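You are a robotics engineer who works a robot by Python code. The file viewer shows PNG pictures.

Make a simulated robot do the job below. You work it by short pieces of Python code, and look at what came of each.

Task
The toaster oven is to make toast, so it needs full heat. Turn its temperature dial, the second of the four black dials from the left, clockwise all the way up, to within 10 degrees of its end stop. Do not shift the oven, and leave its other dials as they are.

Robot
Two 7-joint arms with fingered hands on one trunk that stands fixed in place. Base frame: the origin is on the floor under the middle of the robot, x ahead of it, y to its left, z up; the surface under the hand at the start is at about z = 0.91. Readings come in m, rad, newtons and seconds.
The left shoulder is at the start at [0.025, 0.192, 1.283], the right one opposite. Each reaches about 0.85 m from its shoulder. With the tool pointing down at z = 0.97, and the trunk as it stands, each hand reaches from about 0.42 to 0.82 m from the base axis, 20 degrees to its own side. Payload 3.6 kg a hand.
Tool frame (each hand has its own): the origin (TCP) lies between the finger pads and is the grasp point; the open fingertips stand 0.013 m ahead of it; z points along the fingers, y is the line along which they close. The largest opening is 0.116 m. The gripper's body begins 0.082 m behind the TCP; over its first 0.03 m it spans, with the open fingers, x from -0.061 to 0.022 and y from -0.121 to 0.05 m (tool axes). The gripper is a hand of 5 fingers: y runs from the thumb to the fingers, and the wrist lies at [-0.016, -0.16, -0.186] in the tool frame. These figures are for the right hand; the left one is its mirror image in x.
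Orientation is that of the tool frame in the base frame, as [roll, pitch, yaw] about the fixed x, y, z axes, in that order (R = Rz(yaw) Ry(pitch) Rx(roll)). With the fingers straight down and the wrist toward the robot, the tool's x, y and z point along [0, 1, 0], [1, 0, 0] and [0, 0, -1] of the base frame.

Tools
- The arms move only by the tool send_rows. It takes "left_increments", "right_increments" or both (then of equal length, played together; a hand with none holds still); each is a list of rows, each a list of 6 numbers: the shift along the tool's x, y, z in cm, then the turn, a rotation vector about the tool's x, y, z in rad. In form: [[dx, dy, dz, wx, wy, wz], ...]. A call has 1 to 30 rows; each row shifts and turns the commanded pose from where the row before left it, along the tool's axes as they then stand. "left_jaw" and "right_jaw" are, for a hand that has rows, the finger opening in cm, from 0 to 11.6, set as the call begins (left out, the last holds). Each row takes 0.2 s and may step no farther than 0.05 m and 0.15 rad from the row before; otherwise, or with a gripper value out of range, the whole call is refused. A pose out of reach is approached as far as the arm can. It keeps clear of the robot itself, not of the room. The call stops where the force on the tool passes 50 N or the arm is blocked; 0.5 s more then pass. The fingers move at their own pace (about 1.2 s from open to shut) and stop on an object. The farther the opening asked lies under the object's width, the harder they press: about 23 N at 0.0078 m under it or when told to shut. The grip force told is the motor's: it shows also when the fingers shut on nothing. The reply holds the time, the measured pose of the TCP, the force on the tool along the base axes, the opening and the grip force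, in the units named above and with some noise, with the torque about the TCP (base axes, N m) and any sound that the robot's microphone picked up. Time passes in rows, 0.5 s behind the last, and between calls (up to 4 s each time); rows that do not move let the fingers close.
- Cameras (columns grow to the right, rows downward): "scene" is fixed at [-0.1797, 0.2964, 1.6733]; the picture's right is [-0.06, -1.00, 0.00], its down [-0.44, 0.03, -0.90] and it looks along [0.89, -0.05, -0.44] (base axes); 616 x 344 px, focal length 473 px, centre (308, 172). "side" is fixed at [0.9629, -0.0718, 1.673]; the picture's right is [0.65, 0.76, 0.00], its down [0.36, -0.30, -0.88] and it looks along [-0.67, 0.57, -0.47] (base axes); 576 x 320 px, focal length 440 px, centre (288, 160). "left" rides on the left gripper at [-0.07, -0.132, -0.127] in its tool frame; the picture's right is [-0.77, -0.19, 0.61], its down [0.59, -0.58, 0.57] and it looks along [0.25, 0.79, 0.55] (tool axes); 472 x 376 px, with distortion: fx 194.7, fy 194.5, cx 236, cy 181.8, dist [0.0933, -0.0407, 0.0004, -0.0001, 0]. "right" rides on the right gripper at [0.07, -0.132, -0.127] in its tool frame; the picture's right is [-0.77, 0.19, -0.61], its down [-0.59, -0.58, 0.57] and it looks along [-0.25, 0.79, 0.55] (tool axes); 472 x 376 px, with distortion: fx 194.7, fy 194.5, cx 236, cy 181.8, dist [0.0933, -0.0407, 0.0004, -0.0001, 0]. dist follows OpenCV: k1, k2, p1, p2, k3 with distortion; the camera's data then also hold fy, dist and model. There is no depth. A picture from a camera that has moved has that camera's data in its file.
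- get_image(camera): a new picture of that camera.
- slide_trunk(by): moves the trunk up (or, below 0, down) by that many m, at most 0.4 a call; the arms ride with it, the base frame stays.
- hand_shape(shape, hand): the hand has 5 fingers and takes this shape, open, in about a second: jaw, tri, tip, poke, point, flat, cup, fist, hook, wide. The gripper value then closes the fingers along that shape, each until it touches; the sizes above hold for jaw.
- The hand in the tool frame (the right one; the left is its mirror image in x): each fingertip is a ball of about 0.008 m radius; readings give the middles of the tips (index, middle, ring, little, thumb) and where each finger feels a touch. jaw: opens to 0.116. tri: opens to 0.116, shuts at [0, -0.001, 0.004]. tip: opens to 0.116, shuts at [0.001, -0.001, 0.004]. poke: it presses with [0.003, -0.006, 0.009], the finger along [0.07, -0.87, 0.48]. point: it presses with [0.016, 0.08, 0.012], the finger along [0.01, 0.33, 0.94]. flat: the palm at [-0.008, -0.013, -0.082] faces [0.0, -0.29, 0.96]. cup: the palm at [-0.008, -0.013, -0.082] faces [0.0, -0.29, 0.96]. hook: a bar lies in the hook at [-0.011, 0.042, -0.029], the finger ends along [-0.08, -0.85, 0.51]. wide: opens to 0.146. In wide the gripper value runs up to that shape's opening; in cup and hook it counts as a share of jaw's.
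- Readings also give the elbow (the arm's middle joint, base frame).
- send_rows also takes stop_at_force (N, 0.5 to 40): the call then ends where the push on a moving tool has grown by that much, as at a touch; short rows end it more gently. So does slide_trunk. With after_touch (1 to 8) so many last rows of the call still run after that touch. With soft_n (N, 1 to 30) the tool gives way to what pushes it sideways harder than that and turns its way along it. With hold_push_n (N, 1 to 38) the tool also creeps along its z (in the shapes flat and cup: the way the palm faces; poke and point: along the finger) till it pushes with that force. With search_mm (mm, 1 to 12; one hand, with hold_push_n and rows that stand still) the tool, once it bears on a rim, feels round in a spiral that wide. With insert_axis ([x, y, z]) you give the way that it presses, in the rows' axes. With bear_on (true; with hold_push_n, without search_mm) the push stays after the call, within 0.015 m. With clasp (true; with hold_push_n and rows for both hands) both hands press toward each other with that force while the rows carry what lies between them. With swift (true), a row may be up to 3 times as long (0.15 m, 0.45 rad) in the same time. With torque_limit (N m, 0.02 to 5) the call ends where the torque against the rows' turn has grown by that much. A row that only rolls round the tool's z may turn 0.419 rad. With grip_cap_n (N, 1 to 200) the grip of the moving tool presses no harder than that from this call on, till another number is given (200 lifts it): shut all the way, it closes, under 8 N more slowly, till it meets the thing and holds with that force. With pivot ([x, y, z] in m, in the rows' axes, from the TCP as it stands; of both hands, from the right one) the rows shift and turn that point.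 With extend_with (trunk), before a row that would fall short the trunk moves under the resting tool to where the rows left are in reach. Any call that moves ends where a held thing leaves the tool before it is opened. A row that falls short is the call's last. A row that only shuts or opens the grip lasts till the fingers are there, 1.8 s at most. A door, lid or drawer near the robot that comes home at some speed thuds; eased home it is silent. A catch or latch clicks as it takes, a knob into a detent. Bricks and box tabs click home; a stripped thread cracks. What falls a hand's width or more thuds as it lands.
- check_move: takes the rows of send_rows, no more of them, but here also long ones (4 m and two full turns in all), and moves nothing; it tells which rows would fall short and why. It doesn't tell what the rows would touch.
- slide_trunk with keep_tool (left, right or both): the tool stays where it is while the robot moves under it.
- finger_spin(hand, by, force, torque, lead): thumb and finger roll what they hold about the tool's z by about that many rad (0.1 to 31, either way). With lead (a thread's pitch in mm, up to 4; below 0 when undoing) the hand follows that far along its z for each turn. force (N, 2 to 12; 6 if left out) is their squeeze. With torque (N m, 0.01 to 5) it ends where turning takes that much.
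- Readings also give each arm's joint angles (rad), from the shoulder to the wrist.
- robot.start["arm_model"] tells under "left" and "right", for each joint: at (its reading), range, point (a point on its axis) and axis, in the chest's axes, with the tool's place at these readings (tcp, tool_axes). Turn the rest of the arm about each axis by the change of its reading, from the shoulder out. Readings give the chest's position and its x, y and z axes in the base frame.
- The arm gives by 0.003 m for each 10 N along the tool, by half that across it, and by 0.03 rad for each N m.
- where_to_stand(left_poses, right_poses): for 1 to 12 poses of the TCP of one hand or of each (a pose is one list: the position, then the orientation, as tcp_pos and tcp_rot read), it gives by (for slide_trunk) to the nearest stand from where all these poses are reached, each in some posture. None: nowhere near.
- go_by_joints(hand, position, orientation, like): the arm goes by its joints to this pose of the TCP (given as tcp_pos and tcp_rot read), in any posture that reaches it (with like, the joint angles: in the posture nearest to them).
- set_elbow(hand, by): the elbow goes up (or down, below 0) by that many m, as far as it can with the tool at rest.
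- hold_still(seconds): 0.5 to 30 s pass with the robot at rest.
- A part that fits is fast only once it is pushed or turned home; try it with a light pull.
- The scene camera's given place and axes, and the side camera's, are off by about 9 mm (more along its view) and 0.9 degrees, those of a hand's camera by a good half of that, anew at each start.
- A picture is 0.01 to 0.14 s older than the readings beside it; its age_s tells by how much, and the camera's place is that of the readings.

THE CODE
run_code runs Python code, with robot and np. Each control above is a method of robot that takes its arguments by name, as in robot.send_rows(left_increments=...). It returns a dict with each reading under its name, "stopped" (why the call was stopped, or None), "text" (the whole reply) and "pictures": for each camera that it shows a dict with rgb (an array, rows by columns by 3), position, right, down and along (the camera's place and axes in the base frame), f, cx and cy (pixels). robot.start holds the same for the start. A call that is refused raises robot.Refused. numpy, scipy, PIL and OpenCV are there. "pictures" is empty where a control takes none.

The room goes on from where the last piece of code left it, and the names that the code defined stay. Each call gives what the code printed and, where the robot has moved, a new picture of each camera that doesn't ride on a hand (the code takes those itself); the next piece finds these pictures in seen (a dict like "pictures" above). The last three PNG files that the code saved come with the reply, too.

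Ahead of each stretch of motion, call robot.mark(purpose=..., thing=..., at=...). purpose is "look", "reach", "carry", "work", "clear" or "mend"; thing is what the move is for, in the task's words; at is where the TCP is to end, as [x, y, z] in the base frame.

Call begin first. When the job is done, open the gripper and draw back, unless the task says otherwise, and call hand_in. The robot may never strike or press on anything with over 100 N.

Request:
begin()

```text
The code runs in /workdir/runs/start0.
time: 0.0
left_tcp_pos: [0.2956, 0.4295, 1.3404]
left_tcp_rot: [-3.142, -0.001, 1.57]
left_ft_force: [-0.2, -0.6, -0.4]
left_wrist_torque: [0.01, 0.0, 0.02]
left_width: 0.1158
left_grip_force: 0.0
left_shape: jaw
left_fingertips: [[-0.0091, 0.0665, 0.0049], [0.01, 0.0662, 0.0049], [0.0285, 0.0663, 0.0002], [0.0437, 0.0654, -0.0199], [0.0, -0.0667, 0.0035]]
left_joint angles: [-0.361, 1.456, 1.447, 2.025, 1.723, -1.758, 0.312]
left_elbow: [-0.0098, 0.5037, 1.2817]
right_tcp_pos: [0.6128, 0.0732, 1.421]
right_tcp_rot: [-3.14, 0.001, 1.574]
right_ft_force: [-0.1, 1.0, -0.4]
right_wrist_torque: [-0.02, 0.01, 0.02]
right_width: 0.116
right_grip_force: 0.1
right_shape: jaw
right_fingertips: [[0.009, 0.0655, 0.0046], [-0.0107, 0.0658, 0.0058], [-0.0277, 0.066, 0.0], [-0.0441, 0.0668, -0.0194], [0.0003, -0.067, 0.0036]]
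right_joint angles: [2.136, 0.494, -1.162, 1.005, -1.887, 1.539, -2.183]
right_elbow: [0.3152, -0.1624, 1.48]
trunk travel left (down, up): [-0.475, 0.287]
chest position: [0.0126, -0.0005, 1.2822]
chest axes: [[0.9992, 0.0004, -0.0397], [-0.0004, 1.0, -0.0005], [0.0397, 0.0005, 0.9992]]
at 0 s; pictures: scene, side
```

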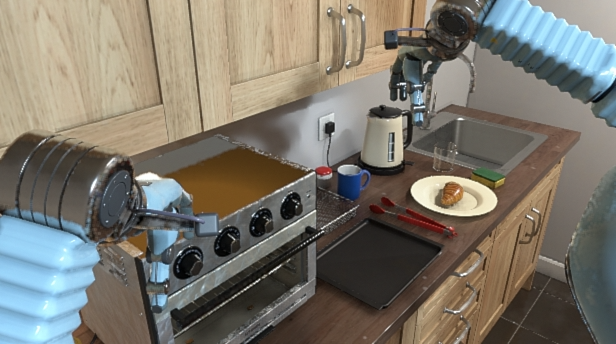

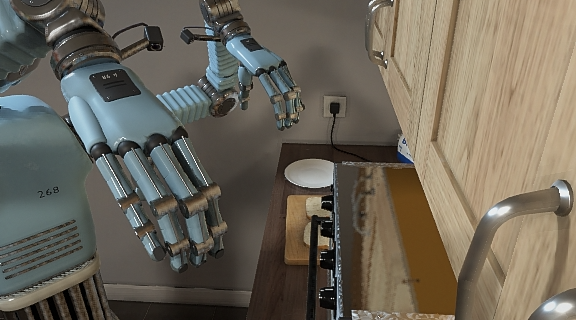

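```python
from PIL import Image
import cv2, json
print(robot.start.keys())
for k,v in robot.start['pictures'].items():
    print(k,{a:b for a,b in v.items() if a!='rgb'})
print(robot.start['arm_model'])
P={}
for c in ['scene','side','left','right']:
    r=robot.get_image(camera=c)
    P[c]=r['pictures'][c]
    print(c,{a:b for a,b in P[c].items() if a!='rgb'})
def big(pic,box,s,name):
    im=Image.fromarray(pic['rgb']) 
    if box: im=im.crop(box)
    im=im.resize((im.width*s,im.height*s),Image.LANCZOS); im.save(name)
big(P['scene'],(130,130,350,344),5,'a.png')
big(P['left'],None,2,'b.png')
big(P['right'],None,2,'c.png')
```

```text
dict_keys(['stopped', 'text', 'time', 'left_tcp_pos', 'left_tcp_rot', 'left_ft_force', 'left_wrist_torque', 'left_width', 'left_grip_force', 'left_shape', 'left_fingertips', 'left_joint angles', 'left_elbow', 'right_tcp_pos', 'right_tcp_rot', 'right_ft_force', 'right_wrist_torque', 'right_width', 'right_grip_force', 'right_shape', 'right_fingertips', 'right_joint angles', 'right_elbow', 'trunk travel left (down, up)', 'chest position', 'chest axes', 'pictures', 'arm_model'])
scene {'position': array([-0.1797,  0.2964,  1.6733]), 'right': array([-0.0611, -0.9981,  0.    ]), 'down': array([-0.4427,  0.0271, -0.8963]), 'along': array([ 0.8946, -0.0547, -0.4435]), 'f': 472.6, 'cx': 308.0, 'cy': 172.0, 'age_s': 0.082}
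right {'position': array([0.4797, 0.1417, 1.546 ]), 'right': array([ 0.189 , -0.7684,  0.6114]), 'down': array([-0.5764, -0.5909, -0.5645]), 'along': array([ 0.795 , -0.2457, -0.5546]), 'f': 194.7, 'cx': 236.0, 'cy': 181.8, 'fy': 194.5, 'dist': array([ 0.0933, -0.0407,  0.0004, -0.0001,  0.    ]), 'model': 'radial', 'age_s': 0.035}
left {'position': array([0.1638, 0.3578, 1.4665]), 'right': array([-0.1863, -0.7691, -0.6114]), 'down': array([-0.578 ,  0.5889, -0.5649]), 'along': array([ 0.7945,  0.2482, -0.5542]), 'f': 194.7, 'cx': 236.0, 'cy': 181.8, 'fy': 194.5, 'dist': array([ 0.0933, -0.0407,  0.0004, -0.0001,  0.    ]), 'model': 'radial', 'age_s': 0.036}
side {'position': array([ 0.9629, -0.0718,  1.673 ]), 'right': array([0.6498, 0.7601, 0.    ]), 'down': array([ 0.356 , -0.3044, -0.8835]), 'along': array([-0.6715,  0.5741, -0.4684]), 'f': 439.6, 'cx': 288.0, 'cy': 160.0, 'age_s': 0.057}
{'left': {'at': [-0.36163, 1.45491, 1.44705, 2.02493, 1.72212, -1.75755, 0.31276], 'range': [[-1.15192, 2.96706], [-0.40143, 2.56563], [-2.56563, 2.56563], [0.03491, 2.51327], [-2.86234, 2.86234], [-2.00713, 2.00713], [-3.00197, 3.00197]], 'point': [[0.0196, 0.124, 0.0001], [0.0125, 0.1916, 0.0014], [-0.0008, 0.2839, -0.007], [-0.0193, 0.5033, -0.0008], [0.0244, 0.5031, 0.0853], [0.1135, 0.4439, 0.2494], [0.1558, 0.4439, 0.2142]], 'axis': [[0.0001, -0.9552, -0.296], [0.9354, 0.1047, -0.3377], [0.1429, -0.9856, 0.0902], [0.8883, 0.0876, -0.4508], [-0.4549, 0.3025, -0.8376], [-0.1963, -0.9515, -0.237], [-0.7691, -0.0005, 0.6391]], 'slides': [False, False, False, False, False, False, False], 'tcp': [0.2809, 0.4278, 0.0695], 'tool_axes': [[-0.0003, 1.0, 0.0004], [0.9992, 0.0003, 0.0397], [0.0397, 0.0005, -0.9992]]}, 'right': {'at': [2.13716, 0.49463, -1.16256, 1.00583, -1.88618, 1.5399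, -2.18306], 'range': [[-1.15192, 2.96706], [-0.40143, 2.56563], [-2.56563, 2.56563], [0.03491, 2.51327], [-2.86234, 2.86234], [-2.00713, 2.00713], [-3.00197, 3.00197]], 'point': [[0.0197, -0.1252, 0.0], [0.0366, -0.1841, 0.0295], [0.1141, -0.1869, 0.0819], [0.293, -0.1645, 0.2085], [0.3503, -0.1053, 0.259], [0.4267, 0.055, 0.3418], [0.469, 0.0551, 0.3066]], 'axis': [[-0.0001, -0.9555, 0.2951], [0.5367, -0.249, -0.8062], [0.8278, -0.0295, 0.5602], [-0.5574, -0.1558, 0.8155], [0.3898, 0.8181, 0.4228], [-0.524, 0.5746, -0.6287], [0.7689, 0.0018, -0.6393]], 'slides': [False, False, False, False, False, False, False], 'tcp': [0.594, 0.0716, 0.1619], 'tool_axes': [[-0.0015, 1.0, 0.001], [0.9992, 0.0015, 0.0394], [0.0394, 0.001, -0.9992]]}}
scene {'position': array([-0.1797,  0.2964,  1.6733]), 'right': array([-0.0611, -0.9981,  0.    ]), 'down': array([-0.4427,  0.0271, -0.8963]), 'along': array([ 0.8946, -0.0547, -0.4435]), 'f': 472.6, 'cx': 308.0, 'cy': 172.0, 'age_s': 0.082}
side {'position': array([ 0.9629, -0.0718,  1.673 ]), 'right': array([0.6498, 0.7601, 0.    ]), 'down': array([ 0.356 , -0.3044, -0.8835]), 'along': array([-0.6715,  0.5741, -0.4684]), 'f': 439.6, 'cx': 288.0, 'cy': 160.0, 'age_s': 0.057}
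left {'position': array([0.1638, 0.3578, 1.4665]), 'right': array([-0.1863, -0.7691, -0.6114]), 'down': array([-0.578 ,  0.5889, -0.5649]), 'along': array([ 0.7945,  0.2482, -0.5542]), 'f': 194.7, 'cx': 236.0, 'cy': 181.8, 'fy': 194.5, 'dist': array([ 0.0933, -0.0407,  0.0004, -0.0001,  0.    ]), 'model': 'radial', 'age_s': 0.036}
right {'position': array([0.4797, 0.1417, 1.546 ]), 'right': array([ 0.189 , -0.7684,  0.6114]), 'down': array([-0.5764, -0.5909, -0.5645]), 'along': array([ 0.795 , -0.2457, -0.5546]), 'f': 194.7, 'cx': 236.0, 'cy': 181.8, 'fy': 194.5, 'dist': array([ 0.0933, -0.0407,  0.0004, -0.0001,  0.    ]), 'model': 'radial', 'age_s': 0.035}
at 0 s; pictures: a.png, b.png, c.png
```

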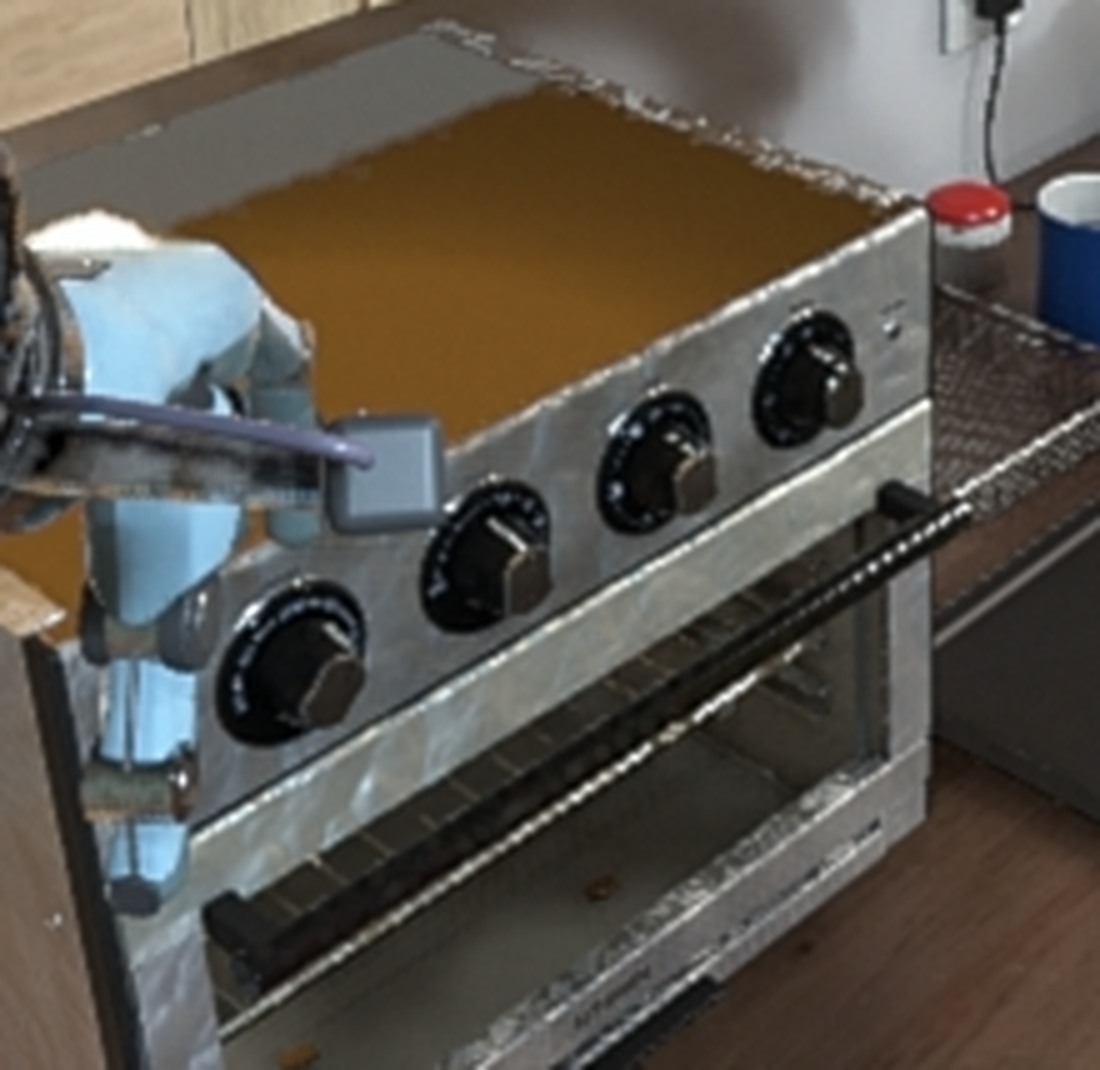

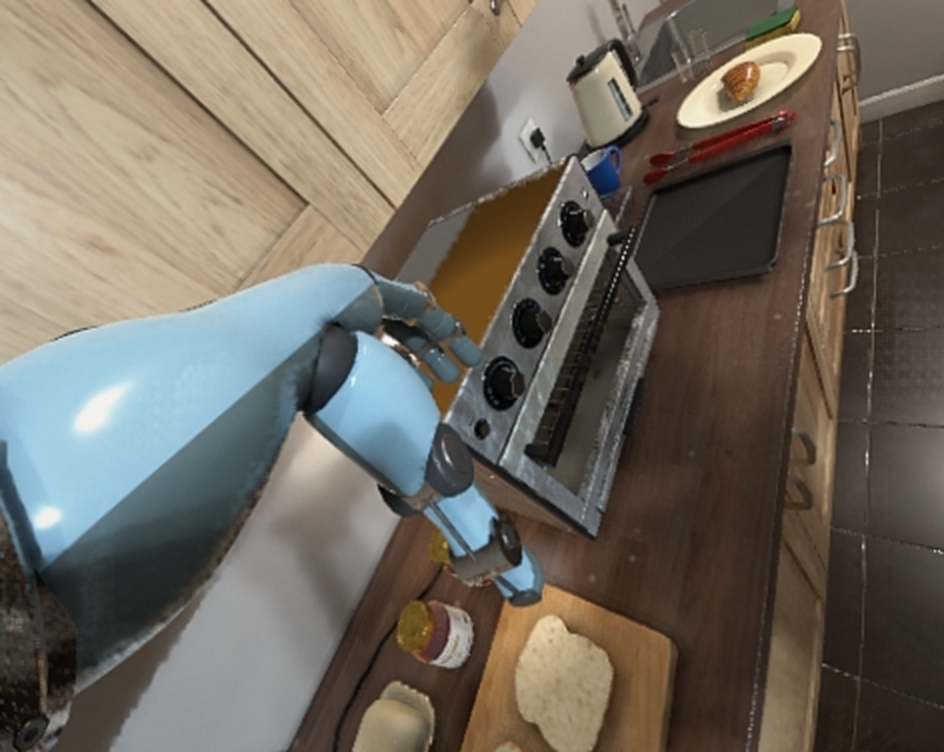

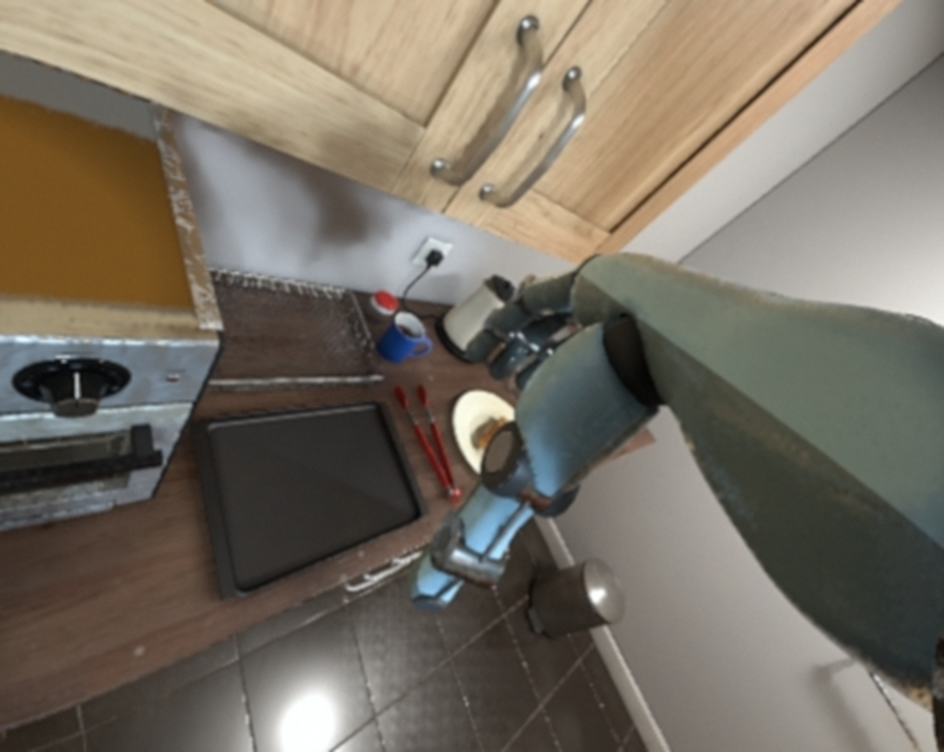

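```python
def avg(c,n=6):
    ps=[robot.get_image(camera=c)['pictures'][c] for _ in range(n)]
    p=dict(ps[-1]); p['rgb']=np.mean([q['rgb'].astype(float) for q in ps],0).round().astype(np.uint8)
    return p
for c in ['scene','side','left','right']: P[c]=avg(c)
big(P['left'],(220,70,340,240),7,'a.png')
big(P['side'],(280,150,400,320),7,'b.png')
big(P['scene'],(160,180,320,300),8,'c.png')
```

```text
at 0 s; pictures: a.png, b.png, c.png
```

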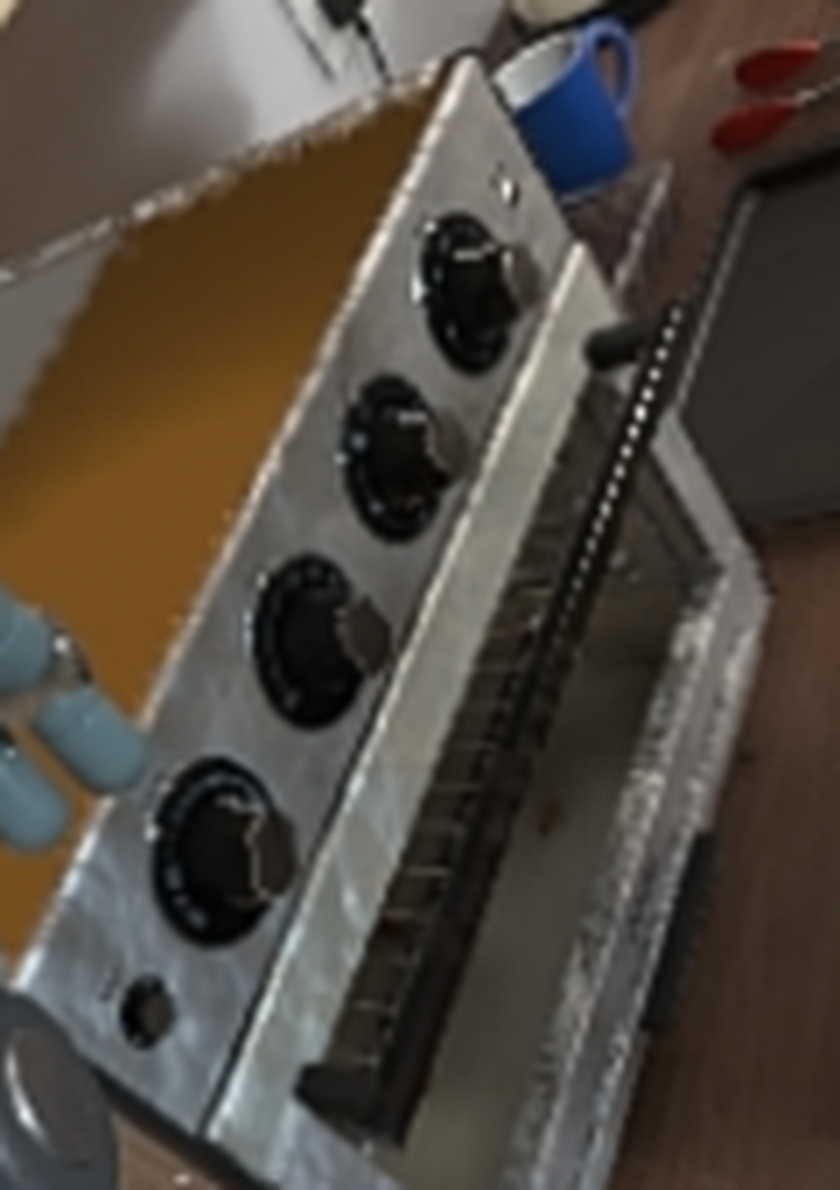

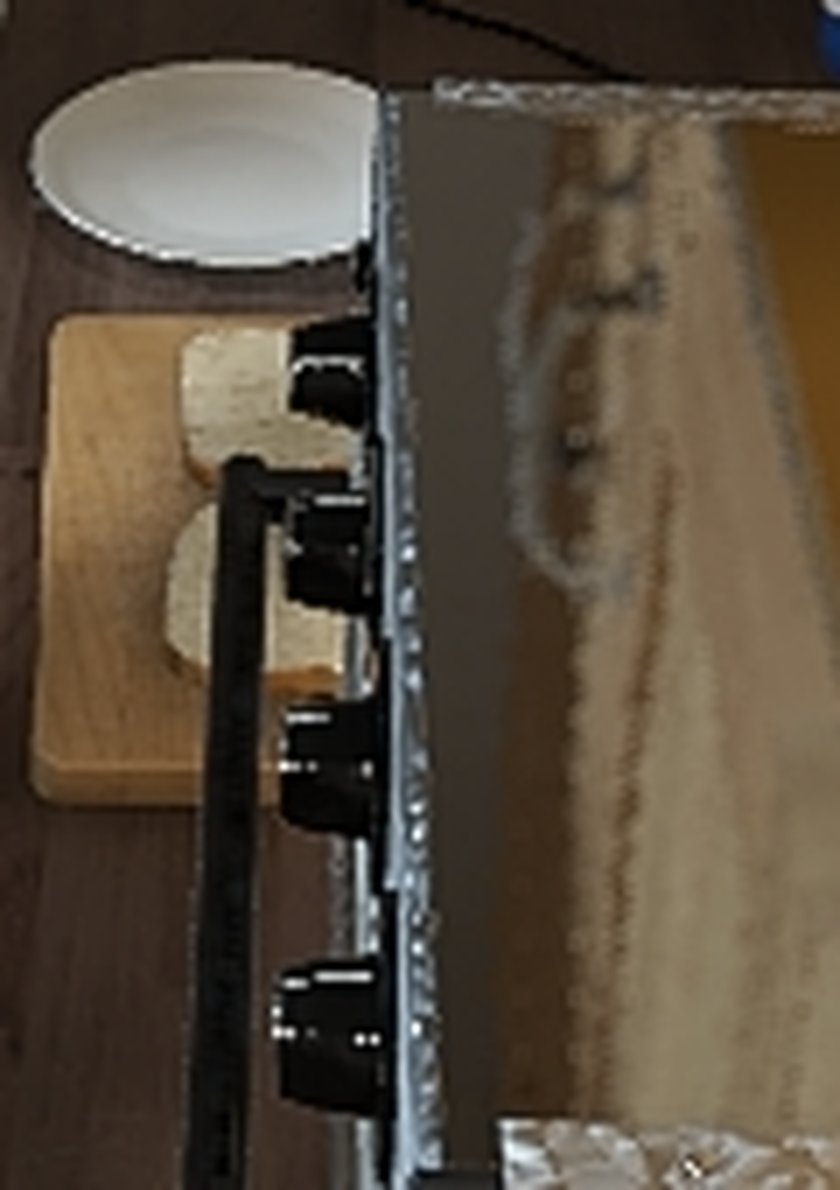

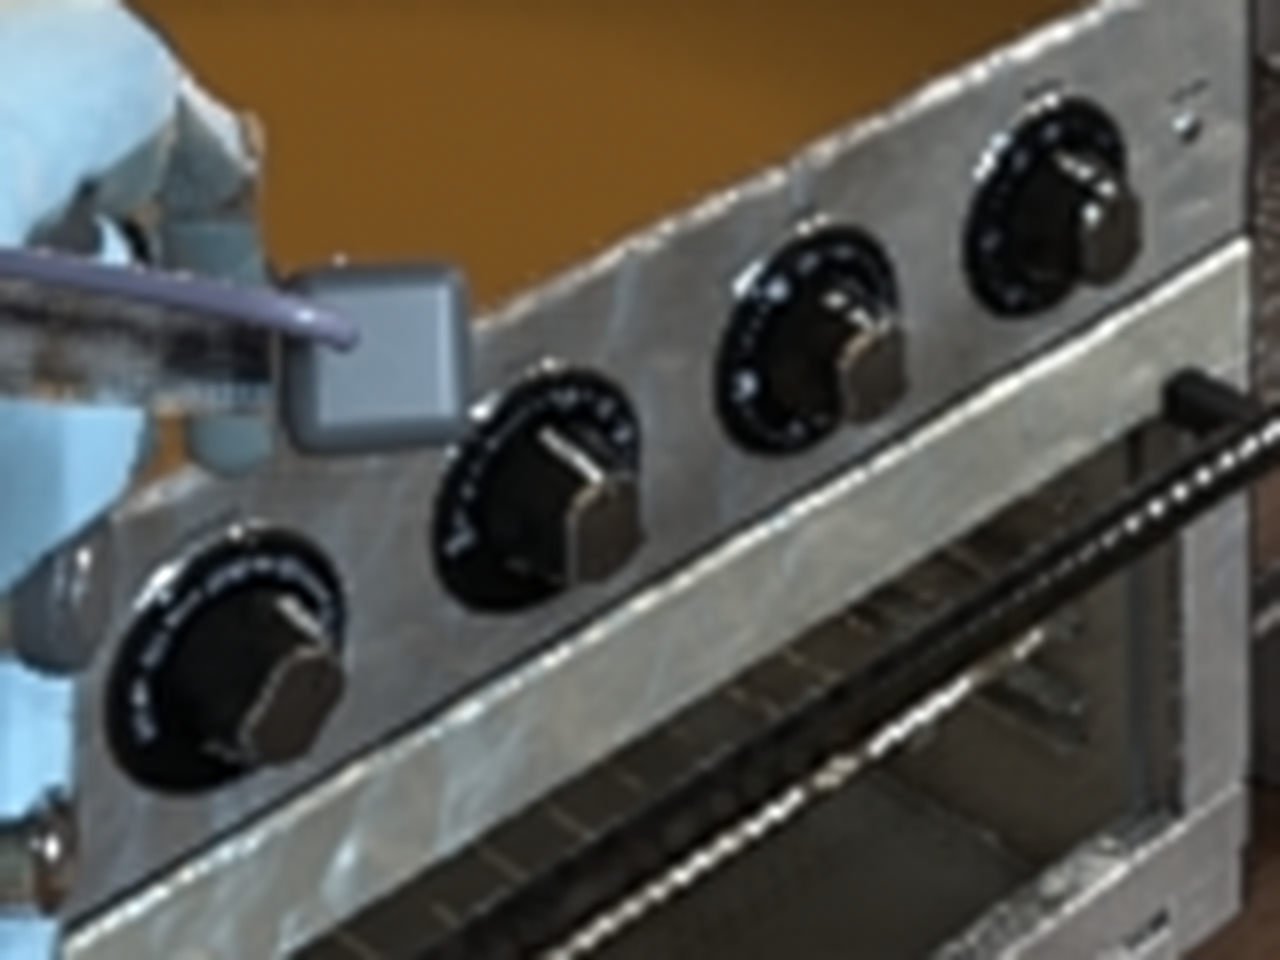

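```python
from scipy.spatial.transform import Rotation as Rot
from scipy.optimize import least_squares
np.set_printoptions(precision=4,suppress=True,linewidth=150)
def ray(p,u,v):
    if 'dist' in p:
        K=np.array([[p['f'],0,p['cx']],[0,p['fy'],p['cy']],[0,0,1]])
        x,y=cv2.undistortPointsIter(np.array([[[u,v]]],float),K,np.array(p['dist']),None,None,(cv2.TERM_CRITERIA_COUNT|cv2.TERM_CRITERIA_EPS,100,1e-9))[0,0]
    else: x,y=(u-p['cx'])/p['f'],(v-p['cy'])/p['f']
    d=x*np.array(p['right'])+y*np.array(p['down'])+np.array(p['along'])
    return np.array(p['position']),d/np.linalg.norm(d)
def proj(p,X):
    X=np.atleast_2d(X)-p['position']
    x=X@p['right']/(X@p['along']); y=X@p['down']/(X@p['along'])
    if 'dist' in p:
        k1,k2,p1,p2,k3=p['dist']; r2=x*x+y*y; s=1+k1*r2+k2*r2*r2
        x,y=x*s+2*p1*x*y+p2*(r2+2*x*x), y*s+p1*(r2+2*y*y)+2*p2*x*y
    return np.c_[p['cx']+p['f']*x,p['cy']+p.get('fy',p['f'])*y]
def tri(rs):
    A=sum(np.eye(3)-np.outer(d,d) for o,d in rs); b=sum((np.eye(3)-np.outer(d,d))@o for o,d in rs)
    X=np.linalg.solve(A,b)
    return X,[round(float(np.linalg.norm(np.cross(X-o,d)))*1000,1) for o,d in rs]
sc=lambda u,v:(160+u/8,180+v/8)
lf=lambda u,v:(220+u/7,70+v/7)
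sd=lambda u,v:(280+u/7,150+v/7)
F_sc=[(295,705),(603,530),(873,370),(1110,232)]
F_lf=[(275,855),(365,637),(445,447),(520,278)]
F_sd=[(292,365),(287,545),(282,765),(277,1035)]
B_sc=[(226,658),(537,488),(808,338),(1046,205)]
B_lf=[(217,851),(309,640),(391,457),(465,293)]
B_sd=[(372,370),(375,550),(380,770),(385,1040)]
Fs=[];Bs=[]
for i in range(4):
    rs=[ray(P['scene'],*sc(*F_sc[i])),ray(P['left'],*lf(*F_lf[i])),ray(P['side'],*sd(*F_sd[i]))]
    if i==3: rs.append(ray(P['right'],38,203))
    print('F',i,tri(rs)); Fs.append(tri(rs)[0])
    rs=[ray(P['scene'],*sc(*B_sc[i])),ray(P['left'],*lf(*B_lf[i])),ray(P['side'],*sd(*B_sd[i]))]
    if i==3: rs.append(ray(P['right'],36,190))
    print('B',i,tri(rs)); Bs.append(tri(rs)[0])
print(np.diff(Fs,axis=0),np.array(Fs)-np.array(Bs))
big(P['right'],(0,130,130,270),8,'a.png')
big(P['side'],None,2,'b.png')
big(P['scene'],None,2,'c.png')
```

```text
F 0 (array([0.4596, 0.4391, 1.1966]), [9.4, 8.0, 6.0])
B 0 (array([0.4759, 0.4552, 1.1968]), [9.4, 8.1, 5.2])
F 1 (array([0.5172, 0.3812, 1.1971]), [9.7, 8.1, 5.1])
B 1 (array([0.5336, 0.3967, 1.1976]), [9.8, 8.3, 4.8])
F 2 (array([0.5759, 0.3232, 1.1974]), [8.8, 7.6, 3.9])
B 2 (array([0.5919, 0.3386, 1.1975]), [9.5, 8.1, 4.2])
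F 3 (array([0.6363, 0.2654, 1.1976]), [9.5, 6.6, 2.3, 3.6])
B 3 (array([0.6512, 0.2812, 1.198 ]), [10.2, 7.5, 2.4, 3.5])
[[ 0.0576 -0.0579  0.0005]
 [ 0.0587 -0.058   0.0003]
 [ 0.0604 -0.0578  0.0002]] [[-0.0163 -0.016  -0.0002]
 [-0.0165 -0.0155 -0.0005]
 [-0.016  -0.0154 -0.    ]
 [-0.0149 -0.0158 -0.0004]]
at 0 s; pictures: a.png, b.png, c.png
```

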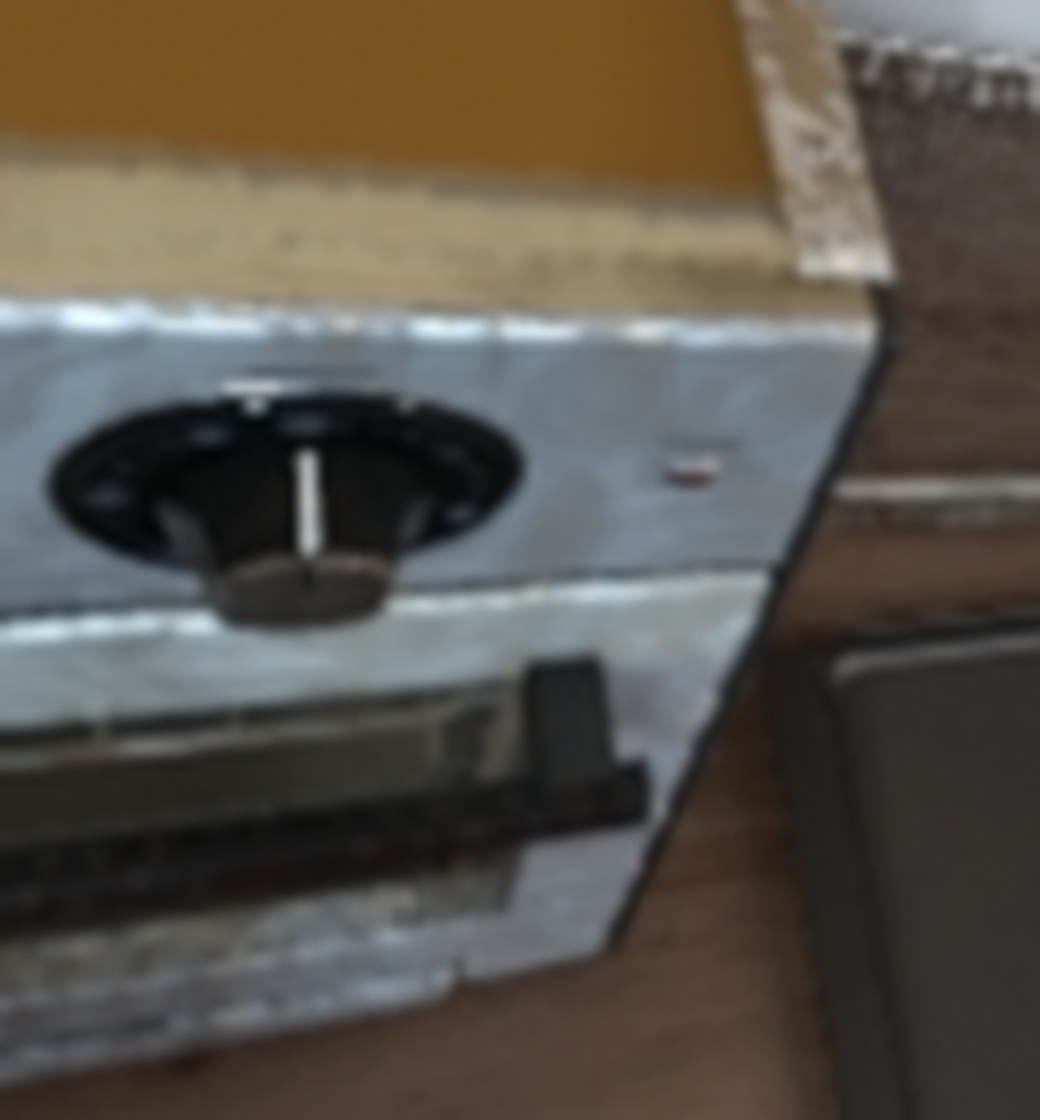

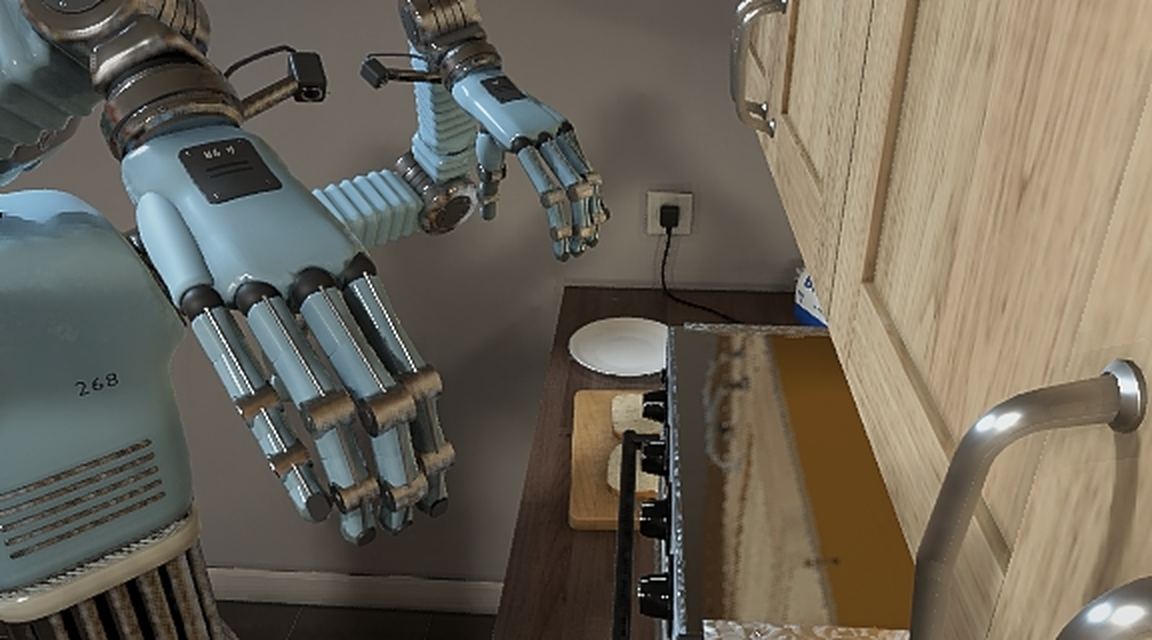

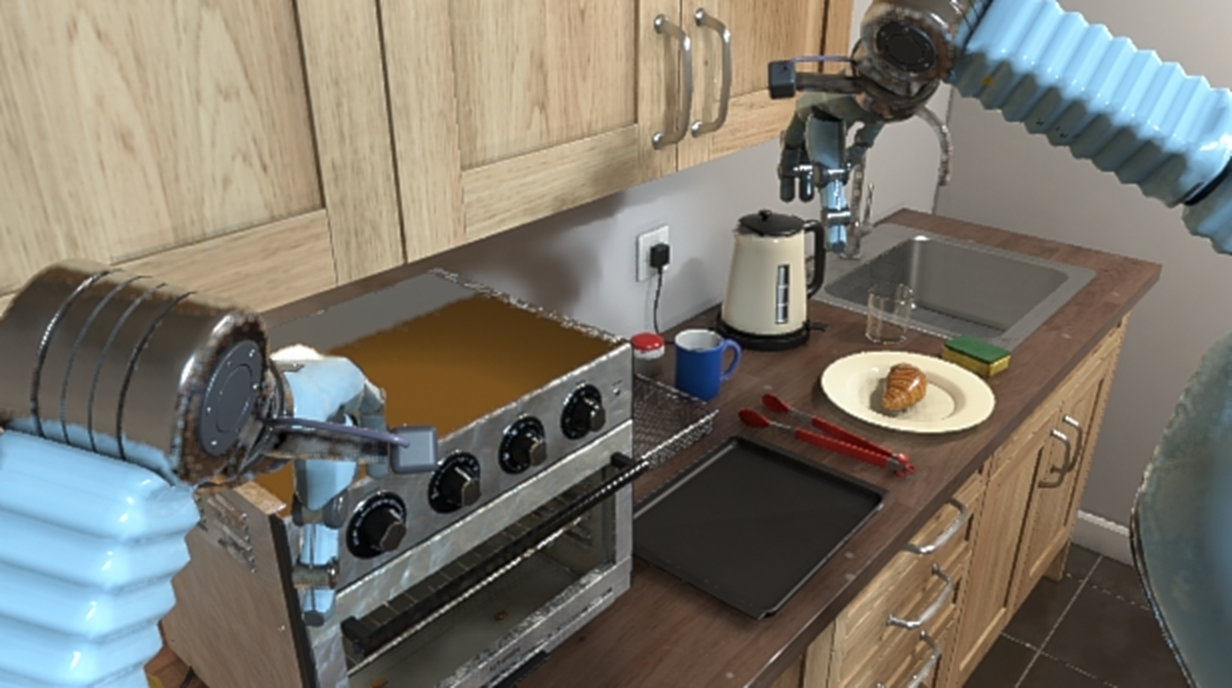

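```python
S=robot.start
def pose(r,h): return np.array(r[h+'_tcp_pos']),Rot.from_euler('xyz',r[h+'_tcp_rot']).as_matrix()
from PIL import ImageDraw
def overlay(pic,pts,box,s,name,rad=None):
    im=Image.fromarray(pic['rgb'])
    if box is None: box=(0,0,im.width,im.height)
    im=im.crop(box); im=im.resize((im.width*s,im.height*s),Image.LANCZOS)
    d=ImageDraw.Draw(im)
    for i,(u,v) in enumerate(proj(pic,np.array(pts))):
        x,y=(u-box[0])*s,(v-box[1])*s
        d.ellipse([x-2,y-2,x+2,y+2],outline=(255,0,0),fill=(255,0,0))
    im.save(name)
tips=[]
for h in ['left','right']:
    p,R=pose(S,h); tips+= [p+R@np.array(t) for t in S[h+'_fingertips']]
overlay(P['side'],tips,(130,60,330,290),5,'a.png')
overlay(P['scene'],tips,(120,60,460,330),4,'b.png')
overlay(P['left'],tips[:5],(180,120,320,320),5,'c.png')
rg=lambda u,v:(u/8,130+v/8)
s5=lambda u,v:(130+u/5,130+v/5)
obs={}
for i in range(4):
    obs['F%d'%i]={'scene':sc(*F_sc[i]),'left':lf(*F_lf[i]),'side':sd(*F_sd[i])}
    obs['B%d'%i]={'scene':sc(*B_sc[i]),'left':lf(*B_lf[i])}
obs['F3']['right']=rg(303,590); obs['B3']['right']=rg(287,478)
obs['corner']={'scene':s5(922,210),'left':lf(470,58),'right':rg(875,325)}
obs['doorTR']={'scene':sc(1245,243),'left':lf(580,243),'right':rg(770,572)}
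obs['lamp']={'scene':sc(1187,128),'left':lf(508,190),'right':rg(693,472)}
obs['hR']={'scene':s5(965,515),'left':lf(678,308),'right':rg(645,795)}
obs['hL']={'scene':s5(255,975),'left':lf(385,1135),'side':sd(243,468)}
obs['doorTL']={'scene':sc(65,945),'left':lf(205,1140)}
for k,o in obs.items(): print(k,tri([ray(P[c],*uv) for c,uv in o.items()]))
```

```text
F0 (array([0.4596, 0.4391, 1.1966]), [9.4, 8.0, 6.0])
B0 (array([0.6861, 0.5097, 1.0287]), [0.0, 0.0])
F1 (array([0.5172, 0.3812, 1.1971]), [9.7, 8.1, 5.1])
B1 (array([0.5334, 0.3948, 1.196 ]), [8.7, 8.7])
F2 (array([0.5759, 0.3232, 1.1974]), [8.8, 7.6, 3.9])
B2 (array([0.5281, 0.3368, 1.2356]), [7.8, 7.8])
F3 (array([0.636 , 0.2653, 1.1975]), [9.2, 6.7, 2.5, 2.9])
B3 (array([0.6507, 0.2806, 1.1979]), [9.9, 7.5, 4.5])
corner (array([0.7106, 0.2284, 1.2424]), [9.7, 6.6, 5.6])
doorTR (array([0.7082, 0.2252, 1.1508]), [10.3, 8.1, 5.0])
lamp (array([0.6925, 0.2415, 1.1967]), [10.9, 8.7, 3.6])
hR (array([0.6676, 0.2134, 1.1199]), [11.4, 9.7, 3.9])
hL (array([0.4123, 0.4664, 1.1218]), [10.3, 8.5, 8.2])
doorTL (array([0.3977, 0.4822, 1.1839]), [8.2, 8.2])
at 0 s; pictures: a.png, b.png, c.png
```

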